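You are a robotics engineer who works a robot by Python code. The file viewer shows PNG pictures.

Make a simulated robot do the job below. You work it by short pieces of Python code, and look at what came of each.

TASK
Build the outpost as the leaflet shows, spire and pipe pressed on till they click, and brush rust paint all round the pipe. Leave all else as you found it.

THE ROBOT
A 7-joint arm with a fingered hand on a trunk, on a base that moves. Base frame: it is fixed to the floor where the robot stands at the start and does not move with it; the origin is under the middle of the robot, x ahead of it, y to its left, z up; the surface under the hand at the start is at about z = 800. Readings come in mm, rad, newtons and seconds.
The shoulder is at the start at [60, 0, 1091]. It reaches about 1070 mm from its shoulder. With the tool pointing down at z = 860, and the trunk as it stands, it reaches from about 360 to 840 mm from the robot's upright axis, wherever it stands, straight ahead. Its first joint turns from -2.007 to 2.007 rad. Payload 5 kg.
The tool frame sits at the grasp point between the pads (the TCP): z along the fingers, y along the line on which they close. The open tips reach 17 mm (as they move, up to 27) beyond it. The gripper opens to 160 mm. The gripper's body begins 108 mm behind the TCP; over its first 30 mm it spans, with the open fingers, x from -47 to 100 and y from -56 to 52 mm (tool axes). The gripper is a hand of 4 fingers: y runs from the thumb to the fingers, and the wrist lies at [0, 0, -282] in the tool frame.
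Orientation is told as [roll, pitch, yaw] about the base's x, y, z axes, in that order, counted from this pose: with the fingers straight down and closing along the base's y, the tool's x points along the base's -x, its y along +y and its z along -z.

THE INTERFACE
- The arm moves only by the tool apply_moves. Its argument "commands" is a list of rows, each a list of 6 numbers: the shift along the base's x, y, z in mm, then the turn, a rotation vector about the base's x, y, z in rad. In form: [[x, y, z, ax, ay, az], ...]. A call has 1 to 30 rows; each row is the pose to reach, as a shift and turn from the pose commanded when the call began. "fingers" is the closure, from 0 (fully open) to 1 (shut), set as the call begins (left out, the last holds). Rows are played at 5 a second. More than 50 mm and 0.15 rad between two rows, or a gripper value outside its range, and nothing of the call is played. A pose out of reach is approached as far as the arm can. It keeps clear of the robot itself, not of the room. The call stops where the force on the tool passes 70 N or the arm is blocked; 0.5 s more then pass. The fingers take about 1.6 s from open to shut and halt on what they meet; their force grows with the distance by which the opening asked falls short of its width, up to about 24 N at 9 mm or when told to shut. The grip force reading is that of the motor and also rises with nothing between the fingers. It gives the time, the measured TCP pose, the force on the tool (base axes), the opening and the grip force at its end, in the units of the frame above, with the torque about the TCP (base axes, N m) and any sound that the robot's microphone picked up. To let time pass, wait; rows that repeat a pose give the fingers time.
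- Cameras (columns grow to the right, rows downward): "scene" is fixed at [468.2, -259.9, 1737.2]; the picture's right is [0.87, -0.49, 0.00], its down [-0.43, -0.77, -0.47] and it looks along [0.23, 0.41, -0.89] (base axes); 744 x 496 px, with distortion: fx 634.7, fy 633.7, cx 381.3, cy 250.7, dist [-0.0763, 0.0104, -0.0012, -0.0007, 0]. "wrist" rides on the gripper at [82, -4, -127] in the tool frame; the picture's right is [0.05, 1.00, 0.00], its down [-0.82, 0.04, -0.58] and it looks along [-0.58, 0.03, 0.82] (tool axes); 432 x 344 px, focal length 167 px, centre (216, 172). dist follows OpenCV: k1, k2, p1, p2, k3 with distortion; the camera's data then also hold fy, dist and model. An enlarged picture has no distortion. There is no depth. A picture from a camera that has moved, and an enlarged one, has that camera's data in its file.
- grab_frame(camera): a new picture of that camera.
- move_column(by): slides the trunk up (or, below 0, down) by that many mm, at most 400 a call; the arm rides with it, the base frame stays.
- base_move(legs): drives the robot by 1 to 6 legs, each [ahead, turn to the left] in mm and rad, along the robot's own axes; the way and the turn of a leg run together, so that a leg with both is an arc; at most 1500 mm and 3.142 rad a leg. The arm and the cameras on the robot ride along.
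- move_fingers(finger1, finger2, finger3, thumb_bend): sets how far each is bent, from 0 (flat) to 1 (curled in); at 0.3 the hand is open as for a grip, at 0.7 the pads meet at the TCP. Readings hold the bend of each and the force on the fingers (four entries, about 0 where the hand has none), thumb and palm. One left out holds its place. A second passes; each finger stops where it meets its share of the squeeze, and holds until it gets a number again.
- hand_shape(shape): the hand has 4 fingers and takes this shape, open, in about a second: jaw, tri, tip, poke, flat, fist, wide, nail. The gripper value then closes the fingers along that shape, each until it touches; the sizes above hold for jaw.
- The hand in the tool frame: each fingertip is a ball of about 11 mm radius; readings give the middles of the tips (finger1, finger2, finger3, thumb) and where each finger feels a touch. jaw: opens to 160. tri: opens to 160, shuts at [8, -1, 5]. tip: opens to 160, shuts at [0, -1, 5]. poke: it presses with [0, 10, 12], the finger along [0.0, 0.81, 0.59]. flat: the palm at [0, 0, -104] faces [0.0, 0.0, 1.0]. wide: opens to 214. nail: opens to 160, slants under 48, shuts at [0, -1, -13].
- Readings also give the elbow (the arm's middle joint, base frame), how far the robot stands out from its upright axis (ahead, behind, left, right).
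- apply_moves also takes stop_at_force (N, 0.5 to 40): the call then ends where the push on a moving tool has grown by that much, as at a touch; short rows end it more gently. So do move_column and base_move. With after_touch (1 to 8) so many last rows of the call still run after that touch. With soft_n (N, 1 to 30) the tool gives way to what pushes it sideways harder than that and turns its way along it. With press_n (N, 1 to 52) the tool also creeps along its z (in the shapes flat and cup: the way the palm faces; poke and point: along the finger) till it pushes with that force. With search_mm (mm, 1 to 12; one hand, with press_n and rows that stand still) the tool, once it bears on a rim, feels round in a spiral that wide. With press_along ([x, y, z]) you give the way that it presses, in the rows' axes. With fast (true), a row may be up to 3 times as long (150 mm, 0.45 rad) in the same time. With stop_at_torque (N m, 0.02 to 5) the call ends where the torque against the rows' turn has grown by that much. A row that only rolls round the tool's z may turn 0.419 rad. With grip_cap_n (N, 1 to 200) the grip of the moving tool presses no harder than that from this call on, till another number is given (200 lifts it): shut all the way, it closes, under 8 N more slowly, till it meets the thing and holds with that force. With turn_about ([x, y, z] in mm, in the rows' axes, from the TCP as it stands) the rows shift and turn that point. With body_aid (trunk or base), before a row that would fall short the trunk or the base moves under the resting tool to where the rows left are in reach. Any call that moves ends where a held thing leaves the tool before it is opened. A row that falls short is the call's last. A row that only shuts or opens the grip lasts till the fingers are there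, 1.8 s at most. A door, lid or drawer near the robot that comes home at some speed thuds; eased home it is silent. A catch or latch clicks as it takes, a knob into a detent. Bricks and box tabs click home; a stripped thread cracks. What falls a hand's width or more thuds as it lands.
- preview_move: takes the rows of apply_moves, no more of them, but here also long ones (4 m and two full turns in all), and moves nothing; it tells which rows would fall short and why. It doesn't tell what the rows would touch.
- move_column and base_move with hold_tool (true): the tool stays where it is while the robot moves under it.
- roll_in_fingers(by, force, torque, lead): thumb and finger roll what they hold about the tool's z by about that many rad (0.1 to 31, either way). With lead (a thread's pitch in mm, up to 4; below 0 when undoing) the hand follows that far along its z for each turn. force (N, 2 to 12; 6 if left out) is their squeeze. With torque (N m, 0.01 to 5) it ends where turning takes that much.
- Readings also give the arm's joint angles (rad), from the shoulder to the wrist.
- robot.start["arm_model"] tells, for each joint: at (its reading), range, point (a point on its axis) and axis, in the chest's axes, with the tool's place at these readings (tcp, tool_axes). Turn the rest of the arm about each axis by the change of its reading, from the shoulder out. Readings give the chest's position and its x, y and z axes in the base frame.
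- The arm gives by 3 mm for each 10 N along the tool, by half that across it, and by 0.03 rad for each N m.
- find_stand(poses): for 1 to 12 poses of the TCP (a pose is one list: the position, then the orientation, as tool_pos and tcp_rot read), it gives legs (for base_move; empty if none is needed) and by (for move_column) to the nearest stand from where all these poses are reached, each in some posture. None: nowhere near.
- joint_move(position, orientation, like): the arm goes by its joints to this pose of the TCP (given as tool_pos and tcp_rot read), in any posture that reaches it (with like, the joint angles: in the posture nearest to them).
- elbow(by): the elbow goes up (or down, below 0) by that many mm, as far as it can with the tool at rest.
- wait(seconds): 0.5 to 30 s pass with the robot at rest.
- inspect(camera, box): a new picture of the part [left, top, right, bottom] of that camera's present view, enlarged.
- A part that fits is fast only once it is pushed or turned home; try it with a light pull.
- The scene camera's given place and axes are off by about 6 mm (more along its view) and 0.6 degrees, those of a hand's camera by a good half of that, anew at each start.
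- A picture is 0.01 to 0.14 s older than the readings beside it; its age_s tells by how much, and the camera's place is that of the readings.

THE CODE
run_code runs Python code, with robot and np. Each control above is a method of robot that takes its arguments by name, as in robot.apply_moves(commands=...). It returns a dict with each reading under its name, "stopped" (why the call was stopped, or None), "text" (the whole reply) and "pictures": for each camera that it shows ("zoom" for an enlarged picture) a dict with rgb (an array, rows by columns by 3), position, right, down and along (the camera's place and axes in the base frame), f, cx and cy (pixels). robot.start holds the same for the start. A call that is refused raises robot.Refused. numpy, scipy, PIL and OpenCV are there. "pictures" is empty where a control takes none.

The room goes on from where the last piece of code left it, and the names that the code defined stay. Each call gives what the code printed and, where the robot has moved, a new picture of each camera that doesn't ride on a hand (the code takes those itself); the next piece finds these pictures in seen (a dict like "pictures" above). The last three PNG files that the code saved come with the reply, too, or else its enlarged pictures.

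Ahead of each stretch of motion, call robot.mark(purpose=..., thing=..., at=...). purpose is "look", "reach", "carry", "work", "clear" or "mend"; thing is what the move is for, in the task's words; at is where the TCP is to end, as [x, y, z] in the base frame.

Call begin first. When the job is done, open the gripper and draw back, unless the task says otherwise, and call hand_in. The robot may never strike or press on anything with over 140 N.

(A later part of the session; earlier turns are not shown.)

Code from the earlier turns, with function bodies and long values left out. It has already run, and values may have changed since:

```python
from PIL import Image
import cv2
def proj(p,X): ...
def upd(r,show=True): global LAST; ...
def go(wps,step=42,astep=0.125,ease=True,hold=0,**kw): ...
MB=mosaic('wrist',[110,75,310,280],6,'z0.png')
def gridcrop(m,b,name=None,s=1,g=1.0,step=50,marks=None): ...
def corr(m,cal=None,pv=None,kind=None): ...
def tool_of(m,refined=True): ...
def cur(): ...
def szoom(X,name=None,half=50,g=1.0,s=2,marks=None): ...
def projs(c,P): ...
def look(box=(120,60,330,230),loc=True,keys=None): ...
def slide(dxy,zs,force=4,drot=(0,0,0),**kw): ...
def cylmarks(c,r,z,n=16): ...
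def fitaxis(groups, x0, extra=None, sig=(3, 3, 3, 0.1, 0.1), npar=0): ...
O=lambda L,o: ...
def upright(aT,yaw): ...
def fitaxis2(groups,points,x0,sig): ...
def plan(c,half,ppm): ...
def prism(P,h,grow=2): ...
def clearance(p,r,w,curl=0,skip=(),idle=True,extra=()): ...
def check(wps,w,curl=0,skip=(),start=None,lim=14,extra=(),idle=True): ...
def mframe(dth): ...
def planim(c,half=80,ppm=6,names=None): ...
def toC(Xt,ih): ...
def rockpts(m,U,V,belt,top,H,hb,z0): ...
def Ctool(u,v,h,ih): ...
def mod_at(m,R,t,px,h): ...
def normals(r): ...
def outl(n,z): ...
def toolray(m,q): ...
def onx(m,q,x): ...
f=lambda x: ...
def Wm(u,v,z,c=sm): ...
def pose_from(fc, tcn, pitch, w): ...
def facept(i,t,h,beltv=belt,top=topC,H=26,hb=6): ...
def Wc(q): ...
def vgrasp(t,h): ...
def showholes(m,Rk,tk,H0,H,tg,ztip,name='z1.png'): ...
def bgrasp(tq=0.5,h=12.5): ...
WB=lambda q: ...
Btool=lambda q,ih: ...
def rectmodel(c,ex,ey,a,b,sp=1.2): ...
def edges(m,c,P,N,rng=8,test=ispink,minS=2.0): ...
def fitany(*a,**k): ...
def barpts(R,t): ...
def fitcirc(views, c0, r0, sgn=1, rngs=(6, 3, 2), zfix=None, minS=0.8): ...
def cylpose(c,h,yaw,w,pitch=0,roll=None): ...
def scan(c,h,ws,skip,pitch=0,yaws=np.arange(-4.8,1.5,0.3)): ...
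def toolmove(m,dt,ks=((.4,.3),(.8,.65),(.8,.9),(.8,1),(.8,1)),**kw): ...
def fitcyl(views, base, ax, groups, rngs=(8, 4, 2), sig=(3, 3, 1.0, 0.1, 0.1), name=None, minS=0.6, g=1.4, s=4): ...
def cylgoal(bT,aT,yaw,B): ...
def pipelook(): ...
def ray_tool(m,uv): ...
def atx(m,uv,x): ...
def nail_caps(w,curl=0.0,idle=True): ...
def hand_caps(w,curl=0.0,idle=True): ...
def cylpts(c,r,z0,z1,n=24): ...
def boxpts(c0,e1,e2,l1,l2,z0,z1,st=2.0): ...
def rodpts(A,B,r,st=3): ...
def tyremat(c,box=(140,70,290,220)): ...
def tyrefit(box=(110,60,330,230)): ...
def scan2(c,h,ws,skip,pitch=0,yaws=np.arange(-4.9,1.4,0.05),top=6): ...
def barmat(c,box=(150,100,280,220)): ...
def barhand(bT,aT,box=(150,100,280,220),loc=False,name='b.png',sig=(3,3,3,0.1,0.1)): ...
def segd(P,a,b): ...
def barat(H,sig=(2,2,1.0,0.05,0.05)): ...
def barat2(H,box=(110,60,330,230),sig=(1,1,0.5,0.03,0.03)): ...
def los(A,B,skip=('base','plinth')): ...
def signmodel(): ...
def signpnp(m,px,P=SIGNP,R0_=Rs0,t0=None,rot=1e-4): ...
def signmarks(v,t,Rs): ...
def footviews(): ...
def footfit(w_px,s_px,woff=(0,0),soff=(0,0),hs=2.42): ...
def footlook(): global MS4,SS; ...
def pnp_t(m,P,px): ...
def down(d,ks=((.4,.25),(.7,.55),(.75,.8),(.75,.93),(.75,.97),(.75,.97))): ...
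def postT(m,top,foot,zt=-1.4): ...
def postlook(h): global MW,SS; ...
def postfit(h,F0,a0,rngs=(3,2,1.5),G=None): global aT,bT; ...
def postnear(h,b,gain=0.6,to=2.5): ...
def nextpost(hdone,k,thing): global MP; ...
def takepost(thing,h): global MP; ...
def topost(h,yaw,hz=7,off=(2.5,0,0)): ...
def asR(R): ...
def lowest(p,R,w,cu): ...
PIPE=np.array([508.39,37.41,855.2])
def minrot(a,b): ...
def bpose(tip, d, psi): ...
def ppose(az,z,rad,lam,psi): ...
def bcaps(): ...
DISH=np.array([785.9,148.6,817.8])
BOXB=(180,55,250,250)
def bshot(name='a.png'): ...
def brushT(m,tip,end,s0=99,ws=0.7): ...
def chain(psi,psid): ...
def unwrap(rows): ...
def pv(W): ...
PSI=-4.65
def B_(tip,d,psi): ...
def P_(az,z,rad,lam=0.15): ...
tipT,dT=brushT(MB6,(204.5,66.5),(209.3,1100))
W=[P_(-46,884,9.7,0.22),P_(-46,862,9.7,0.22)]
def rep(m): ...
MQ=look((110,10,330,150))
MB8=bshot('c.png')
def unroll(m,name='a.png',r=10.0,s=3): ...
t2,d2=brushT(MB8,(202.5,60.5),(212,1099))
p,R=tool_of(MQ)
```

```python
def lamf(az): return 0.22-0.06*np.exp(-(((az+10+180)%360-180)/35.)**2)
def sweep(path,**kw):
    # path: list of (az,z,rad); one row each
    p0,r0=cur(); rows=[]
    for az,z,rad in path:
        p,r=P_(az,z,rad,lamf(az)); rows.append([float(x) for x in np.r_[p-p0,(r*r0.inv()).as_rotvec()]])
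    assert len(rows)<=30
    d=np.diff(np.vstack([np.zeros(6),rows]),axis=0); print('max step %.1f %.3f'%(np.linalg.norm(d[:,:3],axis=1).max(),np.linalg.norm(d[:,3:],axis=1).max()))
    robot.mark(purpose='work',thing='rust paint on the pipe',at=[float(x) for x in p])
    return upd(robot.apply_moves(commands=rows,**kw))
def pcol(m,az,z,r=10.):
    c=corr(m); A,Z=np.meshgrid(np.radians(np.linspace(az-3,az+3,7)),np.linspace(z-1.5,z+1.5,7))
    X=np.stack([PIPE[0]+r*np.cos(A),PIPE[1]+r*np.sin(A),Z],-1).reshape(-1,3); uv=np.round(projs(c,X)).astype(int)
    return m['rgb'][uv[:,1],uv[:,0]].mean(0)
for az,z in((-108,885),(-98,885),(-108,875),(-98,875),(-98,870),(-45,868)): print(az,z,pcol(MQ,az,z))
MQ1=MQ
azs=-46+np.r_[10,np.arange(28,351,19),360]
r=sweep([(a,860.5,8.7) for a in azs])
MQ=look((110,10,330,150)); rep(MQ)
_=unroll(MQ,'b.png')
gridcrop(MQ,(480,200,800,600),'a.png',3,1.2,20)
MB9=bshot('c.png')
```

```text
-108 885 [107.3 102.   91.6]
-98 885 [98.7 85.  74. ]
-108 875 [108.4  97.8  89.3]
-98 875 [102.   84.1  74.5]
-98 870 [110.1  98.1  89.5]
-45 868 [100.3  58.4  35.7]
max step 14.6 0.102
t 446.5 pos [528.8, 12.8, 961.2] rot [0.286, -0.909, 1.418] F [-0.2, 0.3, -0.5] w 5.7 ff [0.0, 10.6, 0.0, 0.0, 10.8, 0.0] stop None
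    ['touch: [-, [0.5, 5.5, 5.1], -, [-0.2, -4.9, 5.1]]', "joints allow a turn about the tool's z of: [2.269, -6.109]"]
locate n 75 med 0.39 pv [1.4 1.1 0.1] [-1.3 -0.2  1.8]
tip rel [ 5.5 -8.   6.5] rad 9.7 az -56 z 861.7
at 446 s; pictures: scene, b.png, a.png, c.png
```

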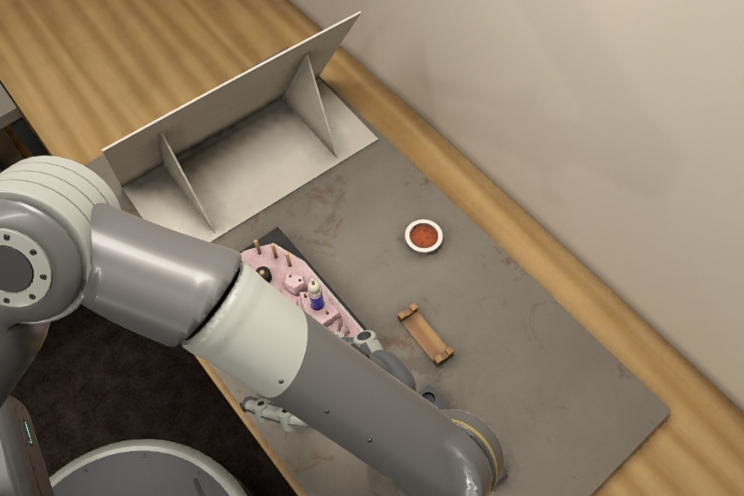

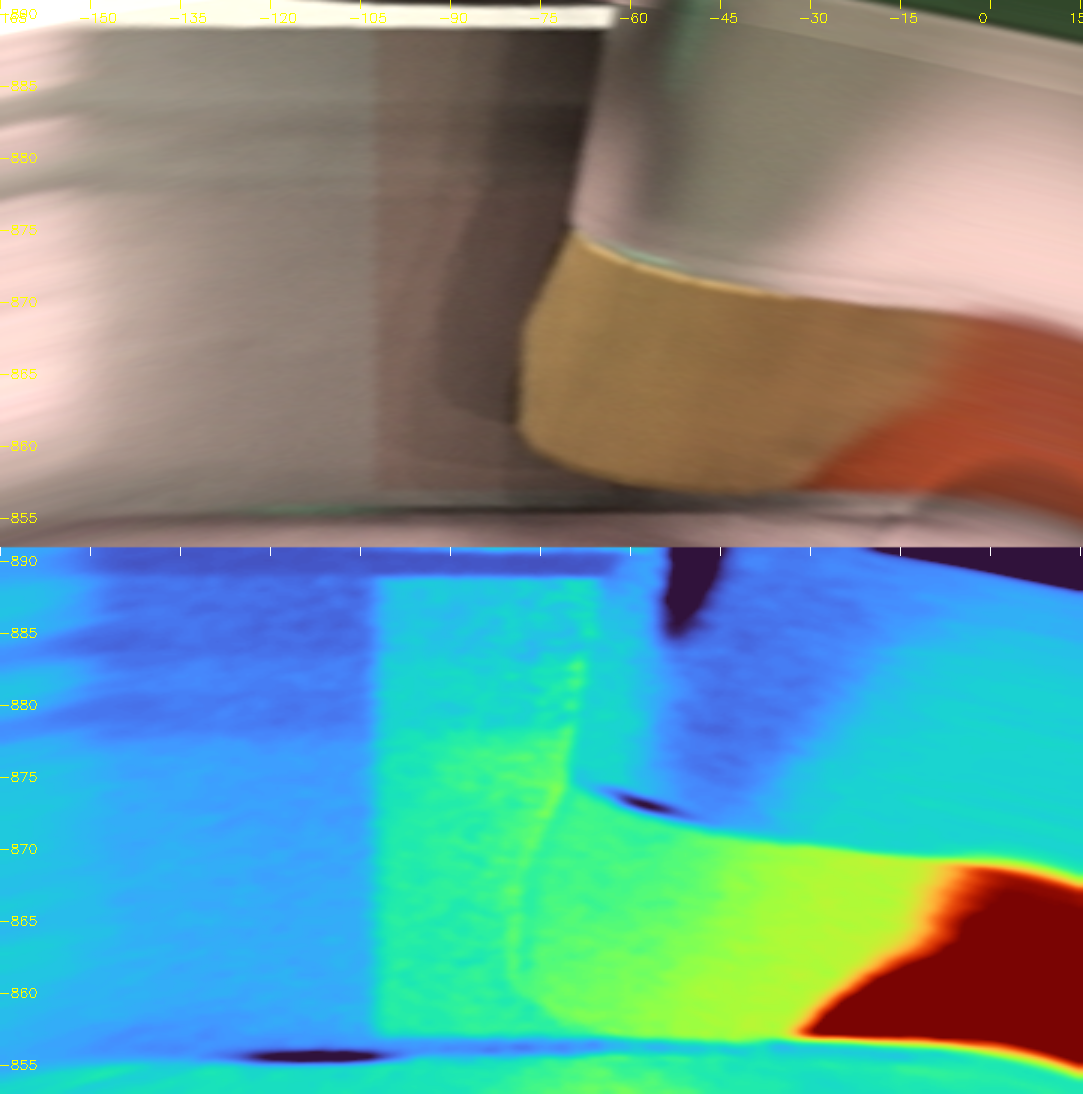

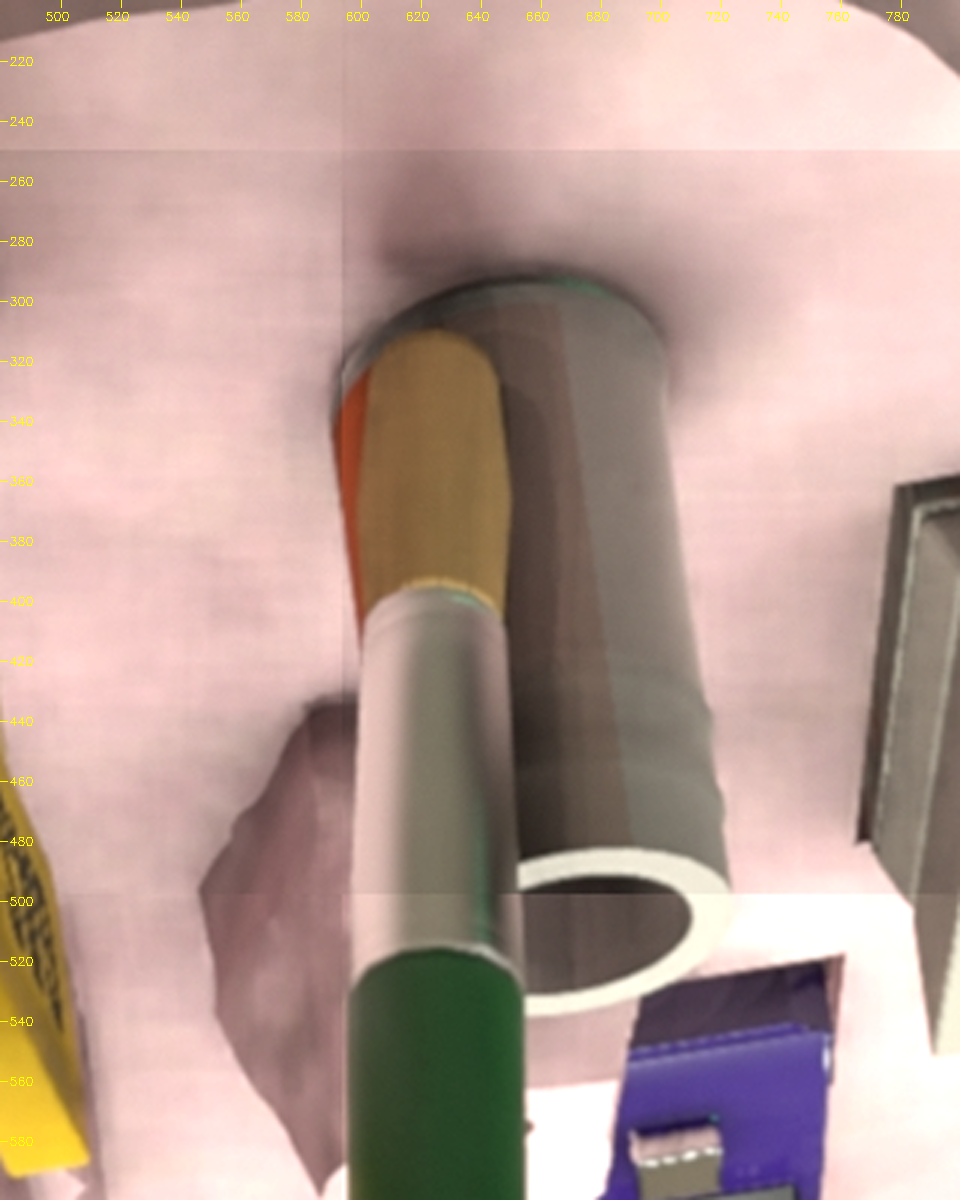

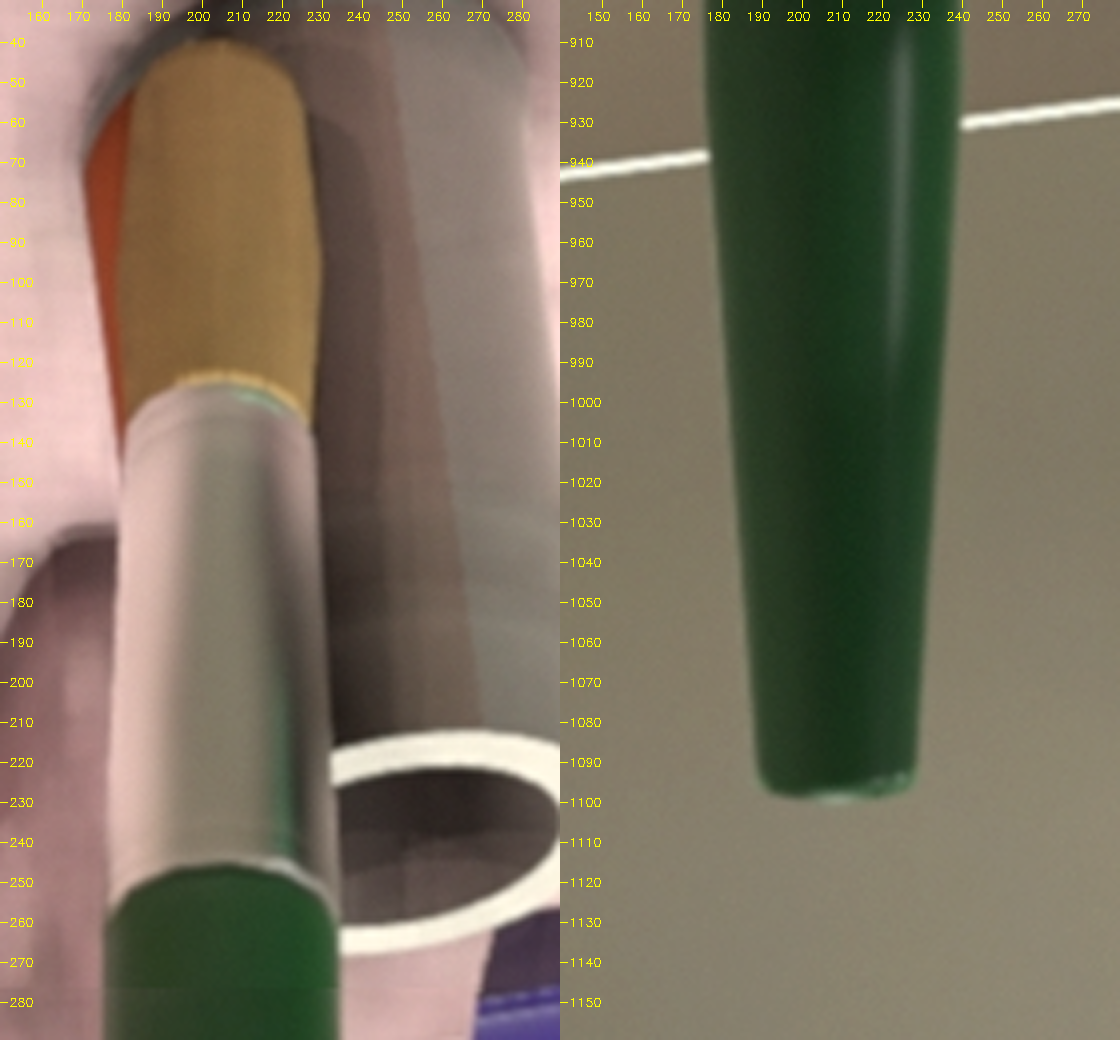

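```python
def bcol(m,cx=204,cy=95):
    im=m['rgb'].astype(float); a=im[cy-15:cy+15,cx-8:cx+8].reshape(-1,3).mean(0); return a
for n in ['MB1','MB2','MB3','MB4','MB5','MB6','MB7','MB8','MB9']:
    if n in globals():
        m=globals()[n]
        try:
            a=bcol(m); print(n,np.round(a,1),'G/R %.3f B/R %.3f'%(a[1]/a[0],a[2]/a[0]), m['rgb'].shape)
        except Exception as e: print(n,e)
for az,z in((-108,885),(-100,885),(-108,875),(-100,875),(-108,870),(-100,870),(-108,862),(-100,862),(-10,860),(0,862)): 
    a=pcol(MQ,az,z); print(az,z,a,'%.3f'%(a[1]/a[0]))
t2,d2=brushT(MB9,(204,54),(208,1096))
p,R=tool_of(MQ); d=p+R@t2-PIPE; print(d, np.linalg.norm(d[:2]), np.round(R@d2,3).tolist())
gridcrop(MQ,(570,280,660,480),'a.png',6,1.3,10)
```

```text
MB1 [107.7 103.5  90.1] G/R 0.961 B/R 0.836 (1380, 1080, 3)
MB2 [126.3 120.4 105.8] G/R 0.953 B/R 0.837 (1620, 1080, 3)
MB3 [114.7 109.2  95.9] G/R 0.952 B/R 0.836 (1620, 1080, 3)
MB4 [231.8 195.6 130.2] G/R 0.844 B/R 0.562 (1170, 420, 3)
MB5 [81.1 43.5 23.2] G/R 0.537 B/R 0.286 (1170, 420, 3)
MB6 [78.6 42.  22.2] G/R 0.534 B/R 0.283 (1170, 420, 3)
MB7 [85.4 45.9 25.1] G/R 0.538 B/R 0.294 (1170, 420, 3)
MB8 [92.8 52.8 31.7] G/R 0.569 B/R 0.341 (1170, 420, 3)
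MB9 [113.   86.7  53.3] G/R 0.767 B/R 0.471 (1170, 420, 3)
-108 885 [100.1  95.1  85.9] 0.950
-100 885 [92.3 80.9 70.7] 0.877
-108 875 [103.   92.7  84.7] 0.900
-100 875 [96.9 80.7 71.9] 0.833
-108 870 [108.6  96.8  88.5] 0.891
-100 870 [98.8 81.5 72.6] 0.825
-108 862 [106.2  94.   86.4] 0.884
-100 862 [95.6 78.6 70.8] 0.822
-10 860 [126.8  55.2  32.9] 0.435
0 862 [126.8  58.   37.3] 0.458
tip [70.67, -4.7, 74.68] dir [0.7142, -0.042, 0.6987] res [-0.27, 0.3, 0.77] s 99.5
[  5.7 -10.5   6. ] 11.92507208371814 [-0.141, 0.12, -0.983]
at 446 s; pictures: a.png
```

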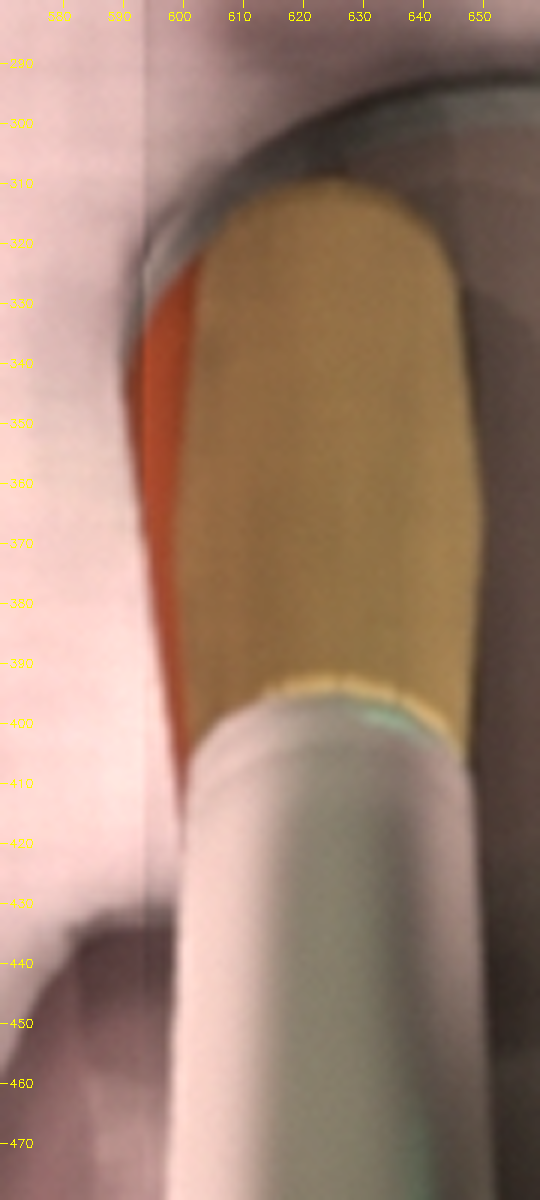

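```python
tipT,dT=t2,d2
W=[P_(-62,868,19,0.2),B_((528,-12,884),[-.05,.15,-1],PSI),B_((590,-42,890),[0,.1,-1],PSI),B_((715,-22,885),[.05,0,-1],-4.55)]
check(W,6,1.65,skip=('brush','pipe'),extra=bcaps(),lim=25); print(pv(W))
robot.mark(purpose='carry',thing='brush to the rust paint',at=[float(x) for x in W[-1][0]])
r=go(W,step=36)
MV=look((0,20,200,170),loc=True)
Image.fromarray(MV['rgb']).save('b.png')
u,v=proj(corr(MV),PIPE+[0,0,17]); gridcrop(MV,(u-120,v-120,u+120,v+120),'a.png',4,1.2,20)
_=unroll(MV,'c.png')
```

```text
clear: {'base': (10.0, 'bristle', [527, 3, 966]), 'sign': (16.7, 'ferrule', [529, -11, 973])}
every row is in reach
t 448.5 pos [709.7, -23.9, 983.0] rot [-0.008, -0.787, 1.741] F [-0.1, -0.3, 0.0] w 5.7 ff [0.1, 10.7, 0.1, 0.0, 10.8, 0.0] stop None
    ['touch: [-, [0.4, 4.8, 4.4], -, [-0.5, -5.8, 4.8]]', "joints allow a turn about the tool's z of: [1.92, -5.411]"]
locate n 0 med None pv [0. 0. 0.] [0. 0. 0.]
Traceback (most recent call last):
  File "code318", line 9, in <module>
    u,v=proj(corr(MV),PIPE+[0,0,17]); gridcrop(MV,(u-120,v-120,u+120,v+120),'a.png',4,1.2,20)
                                      ~~~~~~~~^^^^^^^^^^^^^^^^^^^^^^^^^^^^^^^^^^^^^^^^^^^^^^^
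  File "code10", line 6, in gridcrop
    c=crop(im,b,None,s,g).copy()
      ~~~~^^^^^^^^^^^^^^^
  File "code9", line 10, in crop
    c=cv2.resize(np.clip(c,0,255).astype(np.uint8),None,fx=s,fy=s,interpolation=cv2.INTER_CUBIC)
cv2.error: OpenCV(4.12.0) /io/opencv/modules/imgproc/src/resize.cpp:4208: error: (-215:Assertion failed) !ssize.empty() in function 'resize'
at 448 s; pictures: scene, b.png
```

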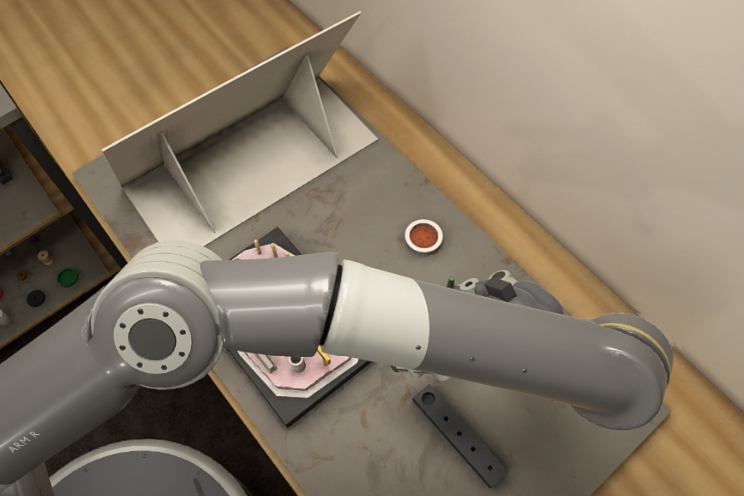

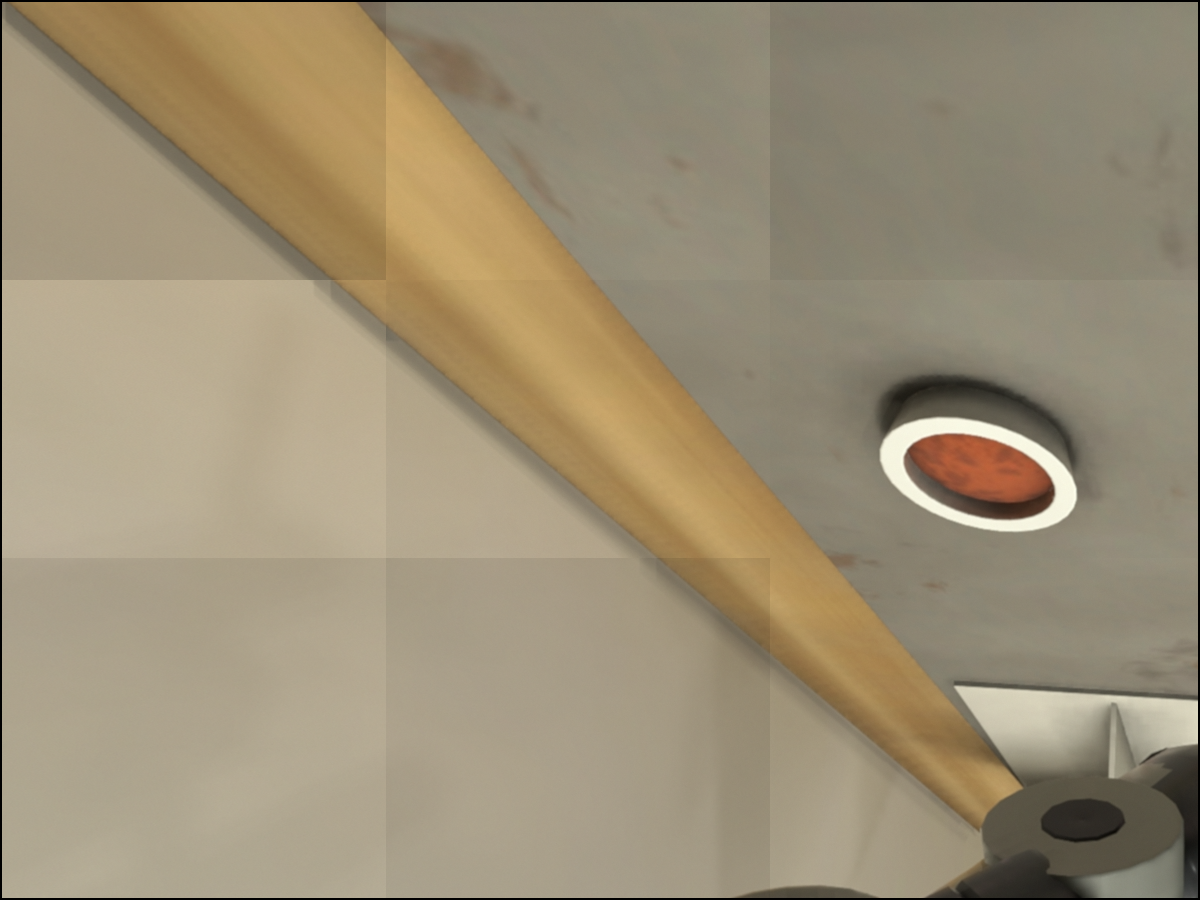

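```python
MV=look((250,20,432,170),loc=True)
u,v=proj(corr(MV),PIPE+[0,0,17]); gridcrop(MV,(u-120,v-120,u+120,v+120),'a.png',4,1.2,20)
_=unroll(MV,'c.png')
SP=szoom(PIPE+[0,0,17],'b.png',22,1.2,3)
```

```text
locate n 87 med 0.17 pv [ 0.2  0.6 -0.4] [1.8 2.3 2.9]
at 448 s; pictures: a.png, c.png, b.png
```

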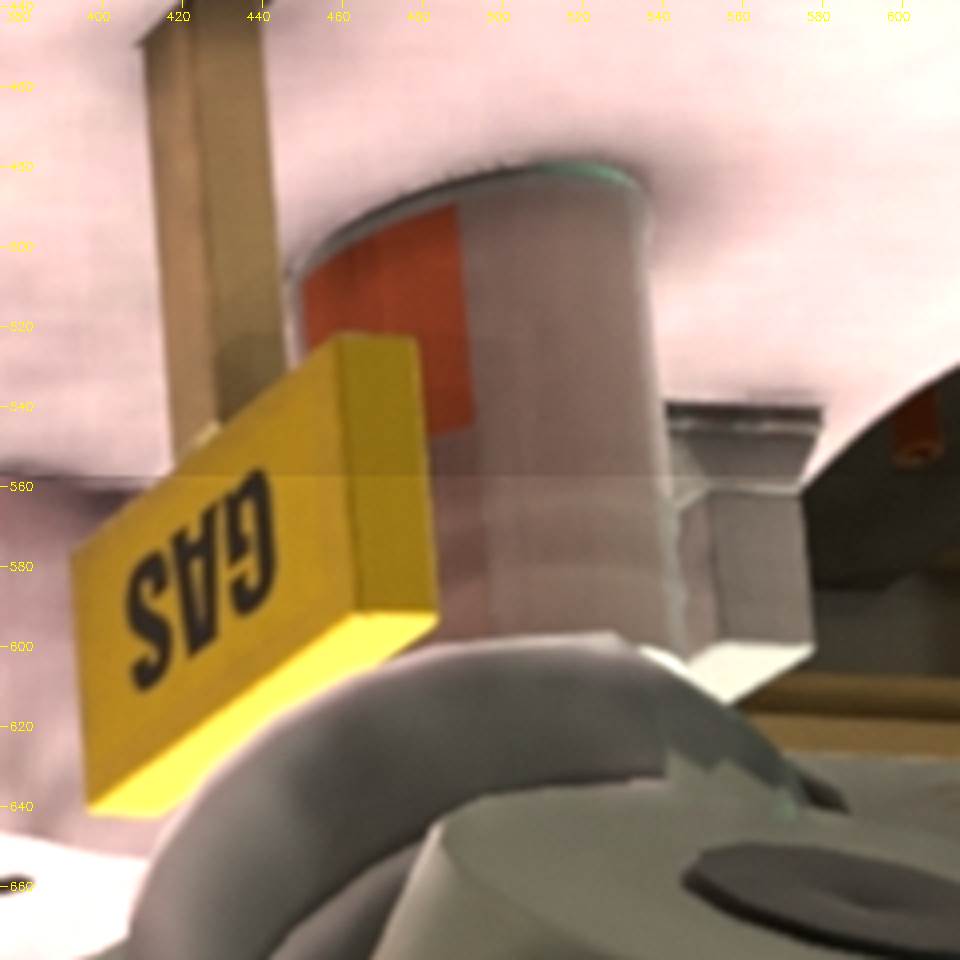

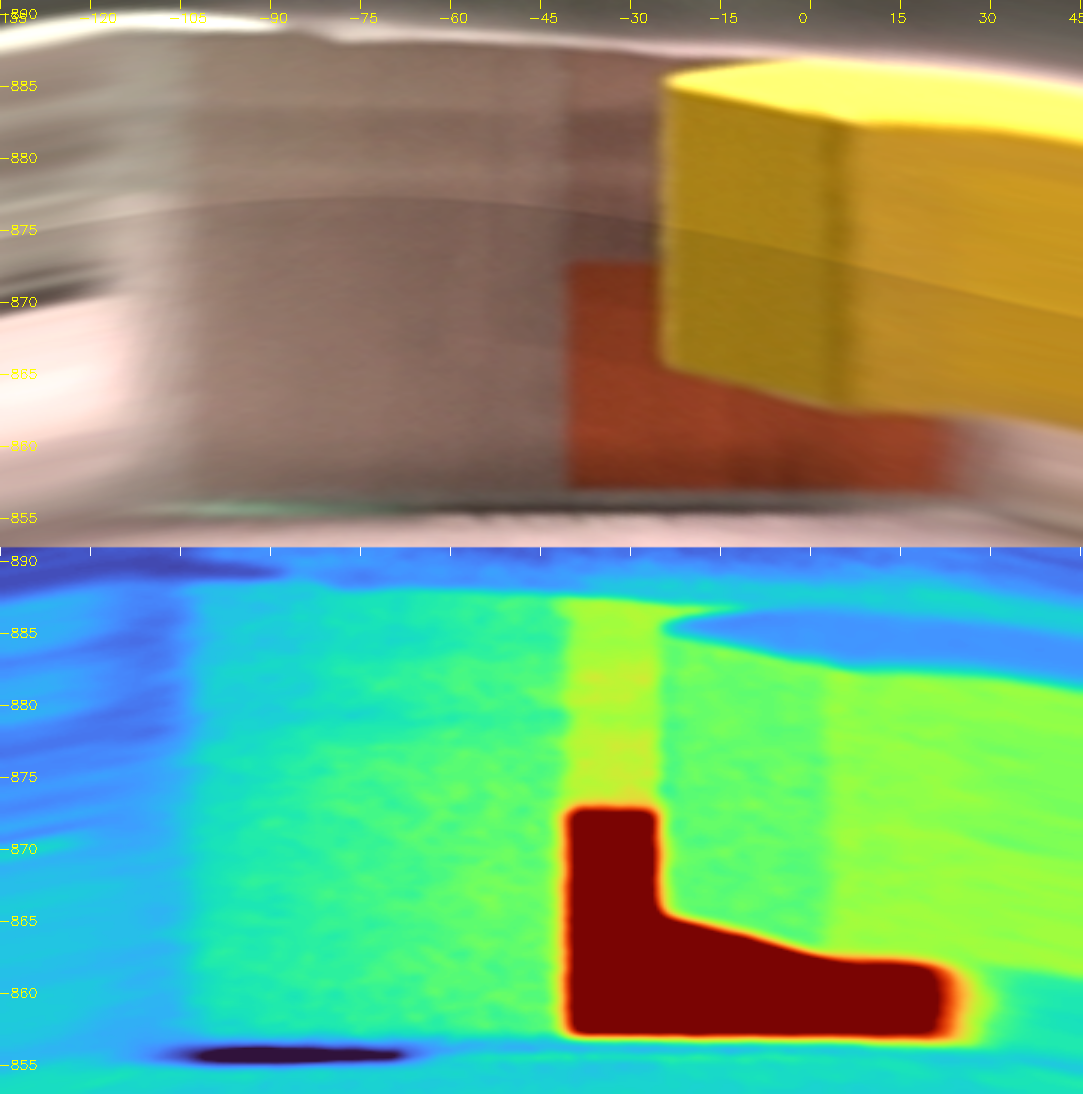

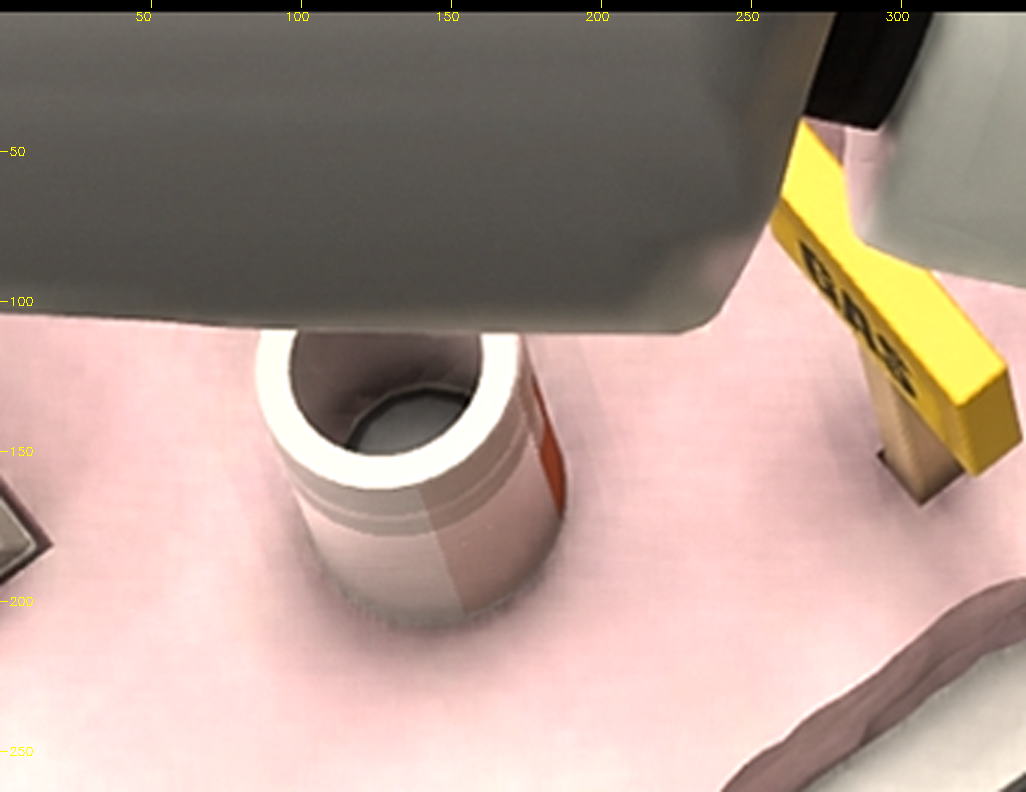

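```python
for az,z in((-70,880),(-70,865),(-48,880),(-48,865),(-35,880),(-35,865),(10,859),(22,859),(30,859)): 
    a=pcol(MV,az,z); print(az,z,a,'%.3f'%(a[1]/a[0]))
MB10=bshot('a.png')
gridcrop(MV,(430,480,500,550),'b.png',12,1.2,10)
```

```text
-70 880 [109.9  89.3  77.7] 0.813
-70 865 [108.4  85.5  76.3] 0.789
-48 880 [106.3  83.6  73.9] 0.787
-48 865 [99.9 76.6 68.4] 0.767
-35 880 [94.1 67.5 58.2] 0.717
-35 865 [109.2  46.9  26.2] 0.429
10 859 [107.3  46.8  26.8] 0.436
22 859 [111.   60.9  46.2] 0.548
30 859 [117.9  88.3  79.2] 0.749
at 448 s; pictures: a.png, b.png
```

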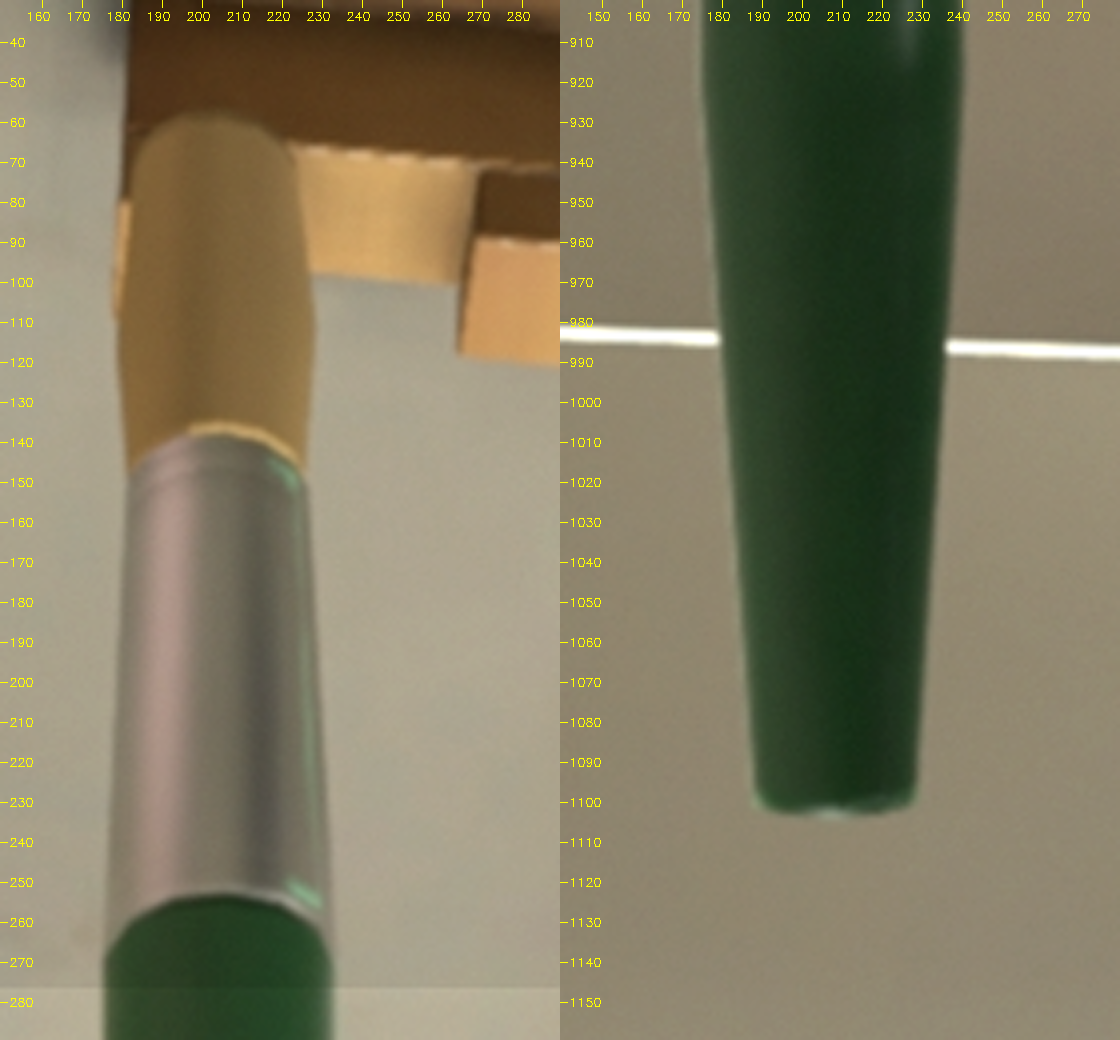

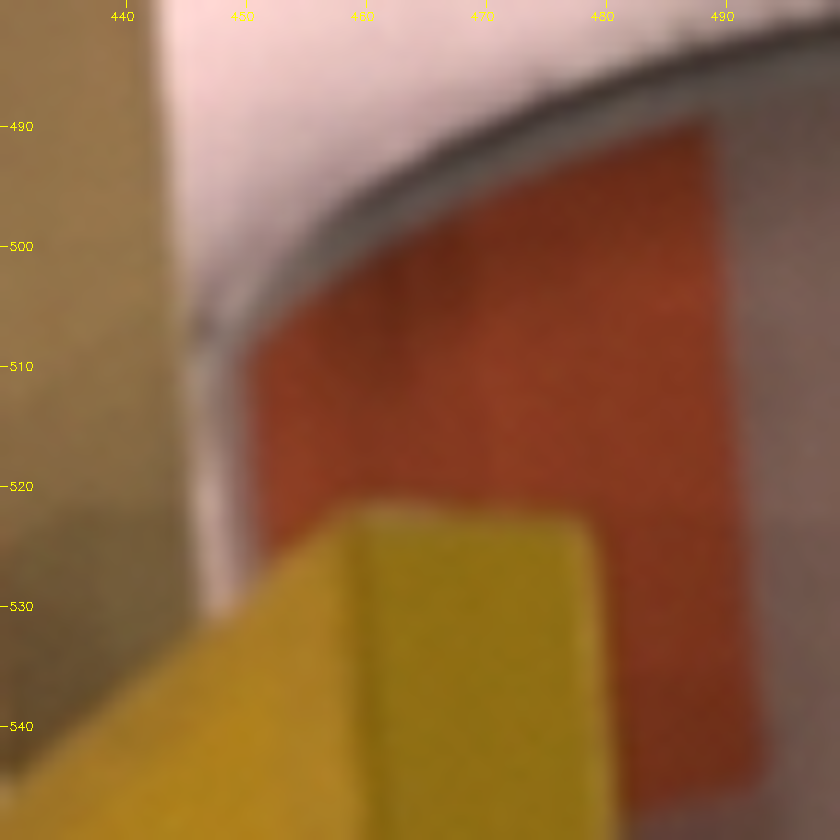

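```python
tipT,dT=brushT(MB10,(203.5,70.5),(207.5,1100))
DD=[0.25,-0.25,-1]; PSID=-4.4
W=[B_((775,70,872),[.15,-.15,-1],-4.47),B_(DISH+[2,-8,34],DD,PSID),B_(DISH+[0,0,14],DD,PSID)]
check(W,6,1.65,skip=('brush','pipe'),extra=bcaps(),lim=25); print(pv(W))
robot.mark(purpose='carry',thing='brush to the rust paint',at=[float(x) for x in W[-1][0]])
r=go(W,step=36)
m0=look(BOXB,loc=False); a=bcol(m0); print('before',a,a[1]/a[0])
p,_=cur()
robot.mark(purpose='work',thing='dip the brush in the rust paint',at=[float(p[0]),float(p[1]),919.5])
r=slide((0,0),[4,8,11,13,15,17],force=2)
m1=look(BOXB,loc=False); a=bcol(m1); print('touch',a,a[1]/a[0])
p,R=tool_of(m1); print(p+R@tipT)
Image.fromarray(np.hstack([gridcrop(m,[60,0,360,300],None,2,1.2,20) for m in(m0,m1)])).save('a.png')
```

```text
tip [68.15, -4.69, 77.13] dir [0.6888, -0.0411, 0.7238] res [-0.25, 0.23, 0.75] s 99.5
clear: {'dish': (12.6, 'bristle', [762, 169, 930])}
every row is in reach
t 450.5 pos [764.8, 171.3, 936.4] rot [-0.128, -0.457, 1.946] F [0.1, -0.3, -0.1] w 5.7 ff [0.0, 10.7, 0.0, 0.0, 10.6, 0.0] stop None
    ['touch: [-, [0.1, 5.6, 5.3], -, [-0.3, -5.2, 4.7]]', "joints allow a turn about the tool's z of: [1.745, -5.585]"]
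before [124.5  97.7  58.7] 0.784696764257855
t 452.3 pos [764.4, 170.6, 919.0] rot [-0.13, -0.455, 1.947] F [0.3, 0.1, 1.2] w 5.7 ff [0.0, 10.9, 0.0, 0.1, 11.0, 0.1] stop stopped in row 6: the force on the tool changed by as much as was asked; the commanded pose now lies on the row's line, as far along as the tool got
    ['touch: [-, [-0.5, 5.1, 5.0], -, [-0.4, -5.6, 4.5]]', "joints allow a turn about the tool's z of: [1.745, -5.585]", "stopped in row 6: the force on the tool changed by as much as was asked; the commanded pose now lies on the row's line, as far along as the tool got"]
touch [103.6  56.4  32.7] 0.5438483648569878
[789.  149.3 821.7]
at 452 s; pictures: scene, a.png
```

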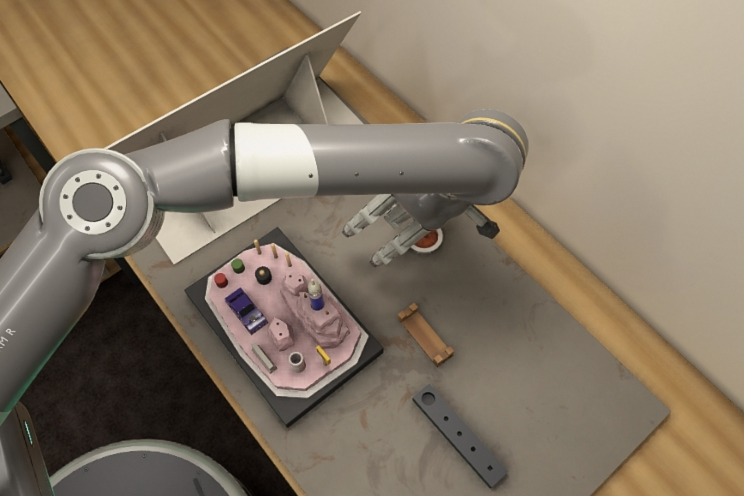

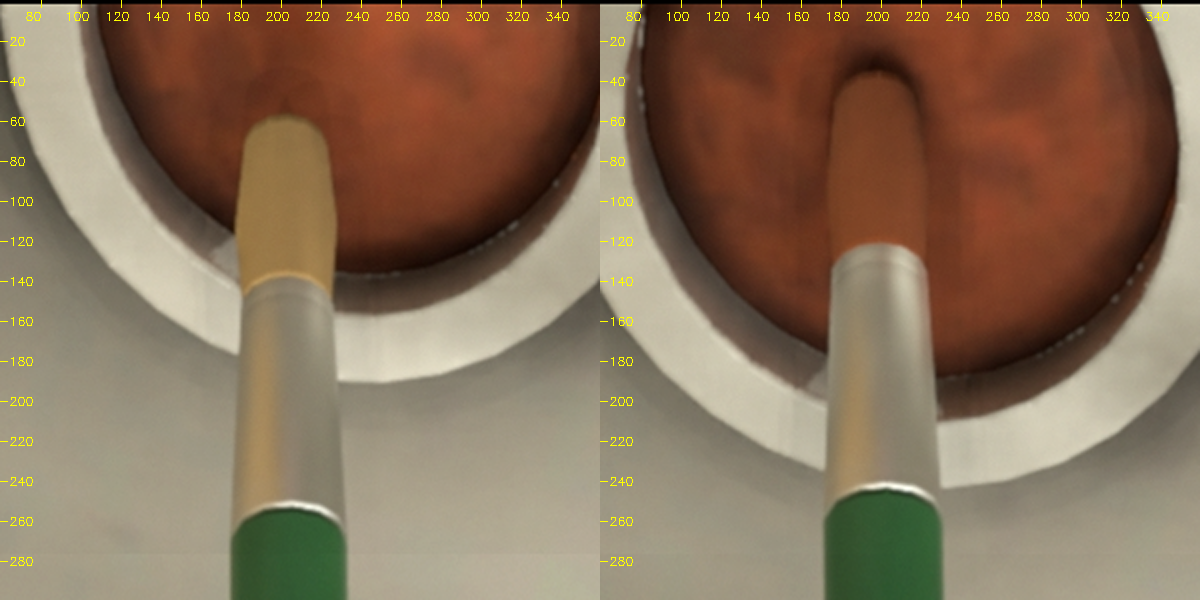

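```python
import time
m2=look(BOXB,loc=False); a=bcol(m2,200,85); print('later',a,a[1]/a[0]); a=bcol(m1,200,85); print('touch',a,a[1]/a[0]); a=bcol(m2,260,85); print('paint',a,a[1]/a[0])
SP=szoom(PIPE+[0,0,17],'b.png',22,1.2,3)
print(robot.grab_frame(camera='wrist').get('clock'))
```

```text
later [103.3  56.2  32.5] 0.5443801302865902
touch [101.5  55.1  31.7] 0.5423627929887936
paint [108.2  56.   36.7] 0.5175786514690593
None
at 452 s; pictures: b.png
```

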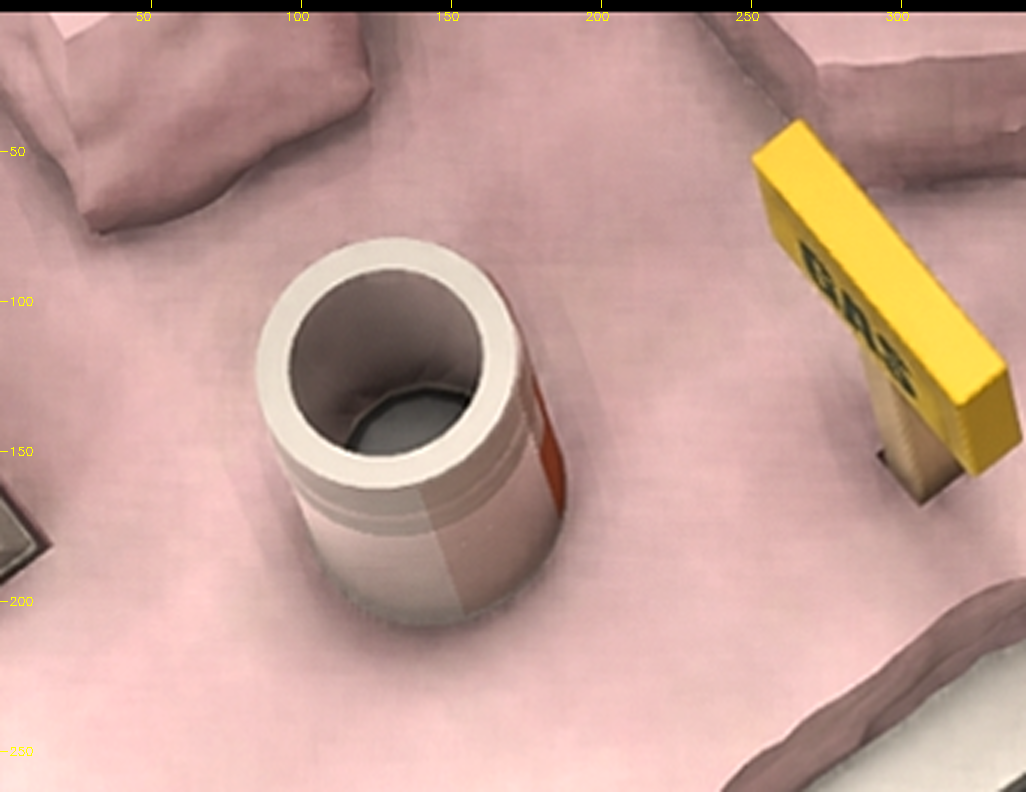

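```python
def to_pipe(last):
    p,r=cur()
    W=[(p+[0,0,30],r),B_((775,70,875),[.15,-.15,-1],-4.5),B_((712,-22,885),[.05,0,-1],-4.6),B_((590,-42,890),[0,.1,-1],PSI)]+last
    return W
W=to_pipe([B_((530,-14,882),[-.05,.15,-1],PSI),P_(-62,866,22,0.22)])
check(W,6,1.65,skip=('brush','dish'),extra=bcaps(),lim=25); print(pv(W))
robot.mark(purpose='carry',thing='brush to the pipe',at=[float(x) for x in W[-1][0]])
r=go(W,step=36)
MQ=look((110,10,330,150)); rep(MQ)
MB11=bshot('a.png'); a=bcol(MB11); print(a,a[1]/a[0])
```

```text
clear: {'pipe': (8.7, 'bristle', [529, -6, 966]), 'base': (10.4, 'bristle', [529, -6, 966]), 'sign': (15.6, 'ferrule', [530, -12, 970])}
every row is in reach
t 455.5 pos [527.7, -5.4, 965.8] rot [0.227, -0.954, 1.466] F [0.4, -0.4, -0.1] w 5.7 ff [0.1, 10.6, 0.0, 0.0, 10.6, 0.0] stop None
    ['touch: [-, [0.3, 4.9, 5.0], -, [0.3, -4.6, 4.0]]', "joints allow a turn about the tool's z of: [2.269, -5.934]"]
locate n 71 med 0.51 pv [ 2.1  0.2 -0. ] [-0.7  1.1  5.6]
tip rel [  9.1 -20.   10.8] rad 21.9 az -66 z 866.0
[82.3 44.5 25. ] 0.5408881462352525
at 455 s; pictures: scene, a.png
```

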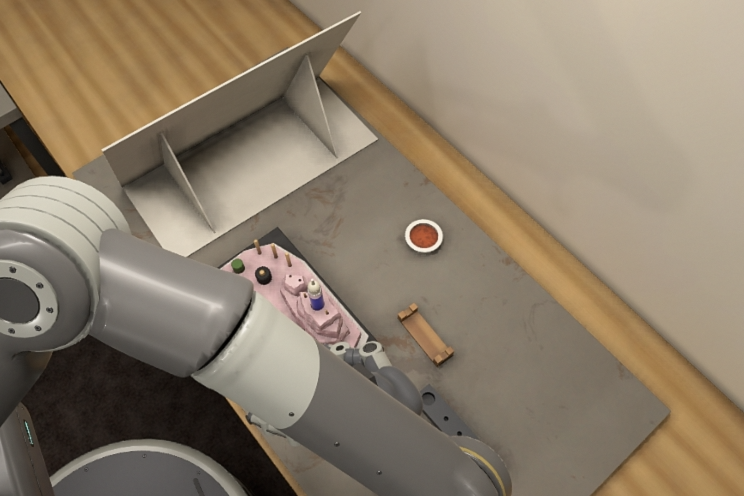

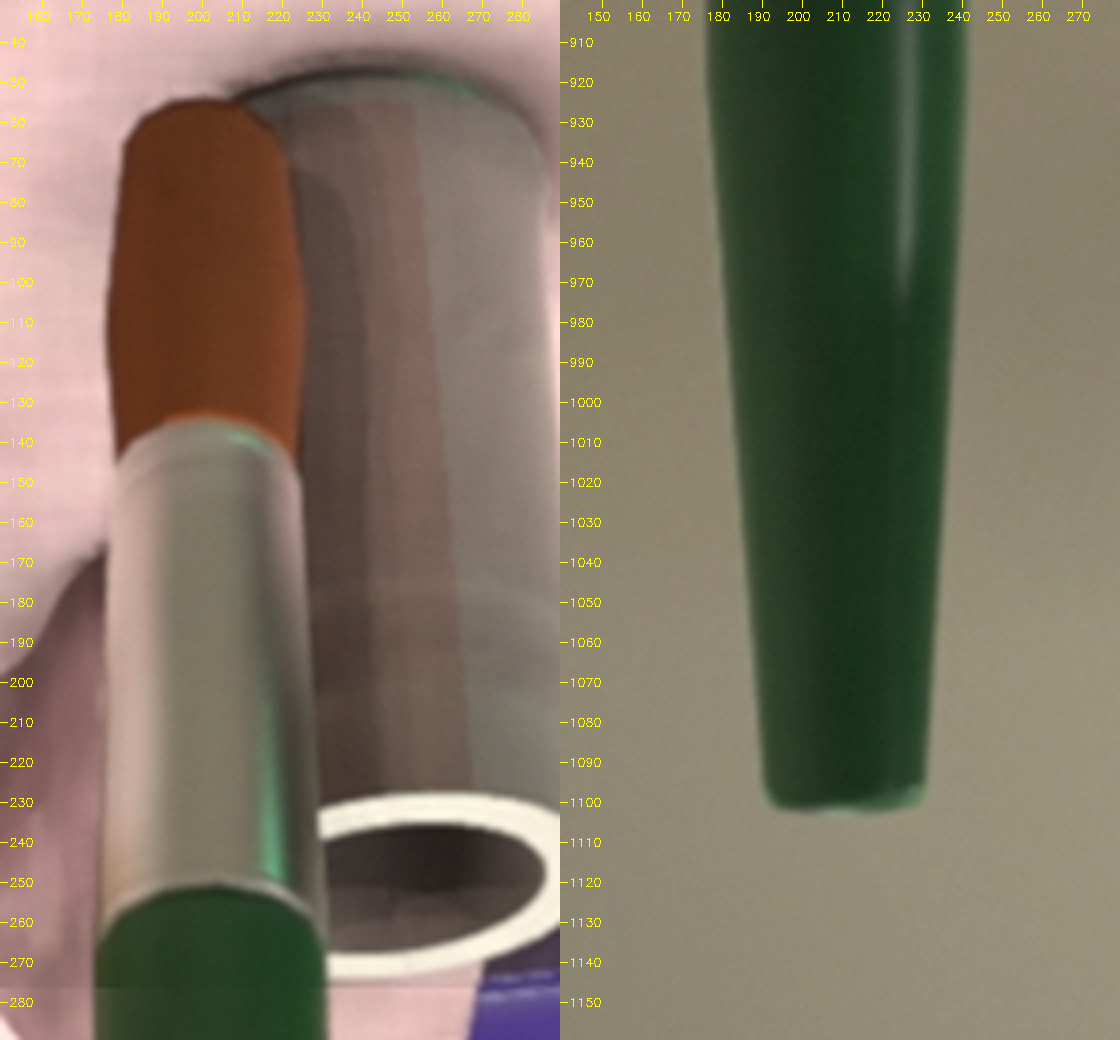

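```python
tipT,dT=brushT(MB11,(201,67),(211,1099.5))
def status(name='b.png'):
    global MQ,MB
    MQ=look((110,10,330,150)); rep(MQ)
    _=unroll(MQ,name)
    MB=look(BOXB,loc=False); a=bcol(MB,202,90); print('bristles',a,'G/R %.3f B/R %.3f'%(a[1]/a[0],a[2]/a[0]))
    u,v=proj(corr(MQ),PIPE+[0,0,17]); gridcrop(MQ,(u-130,v-170,u+130,v+170),'a.png',3,1.2,20)
r=sweep([(-58,863,17),(-55,861,12),(-62,860.5,9.5),(-77,860.5,9.3),(-92,860.5,9.3),(-107,860.5,9.3),(-122,860.5,9.3),(-137,860.5,9.3),(-145,860.5,13),(-148,860.5,16)])
status()
```

```text
tip [68.67, -5.15, 76.55] dir [0.6943, -0.0468, 0.7182] res [-0.23, 0.23, 0.69] s 99.5
max step 8.3 0.057
t 457.8 pos [477.3, 14.9, 960.1] rot [-0.214, -0.862, 1.792] F [-0.6, -0.5, 0.5] w 5.7 ff [0.0, 10.6, 0.0, 0.0, 10.6, 0.0] stop None
    ['touch: [-, [0.4, 5.9, 4.7], -, [-0.1, -4.8, 4.4]]', "joints allow a turn about the tool's z of: [2.618, -4.538]"]
locate n 76 med 0.41 pv [1.6 0.1 0.4] [0.7 1.5 7.1]
tip rel [-12.5  -7.7   4.9] rad 14.7 az -148 z 860.1
bristles [93.3 55.7 34. ] G/R 0.597 B/R 0.364
at 458 s; pictures: scene, b.png, a.png
```

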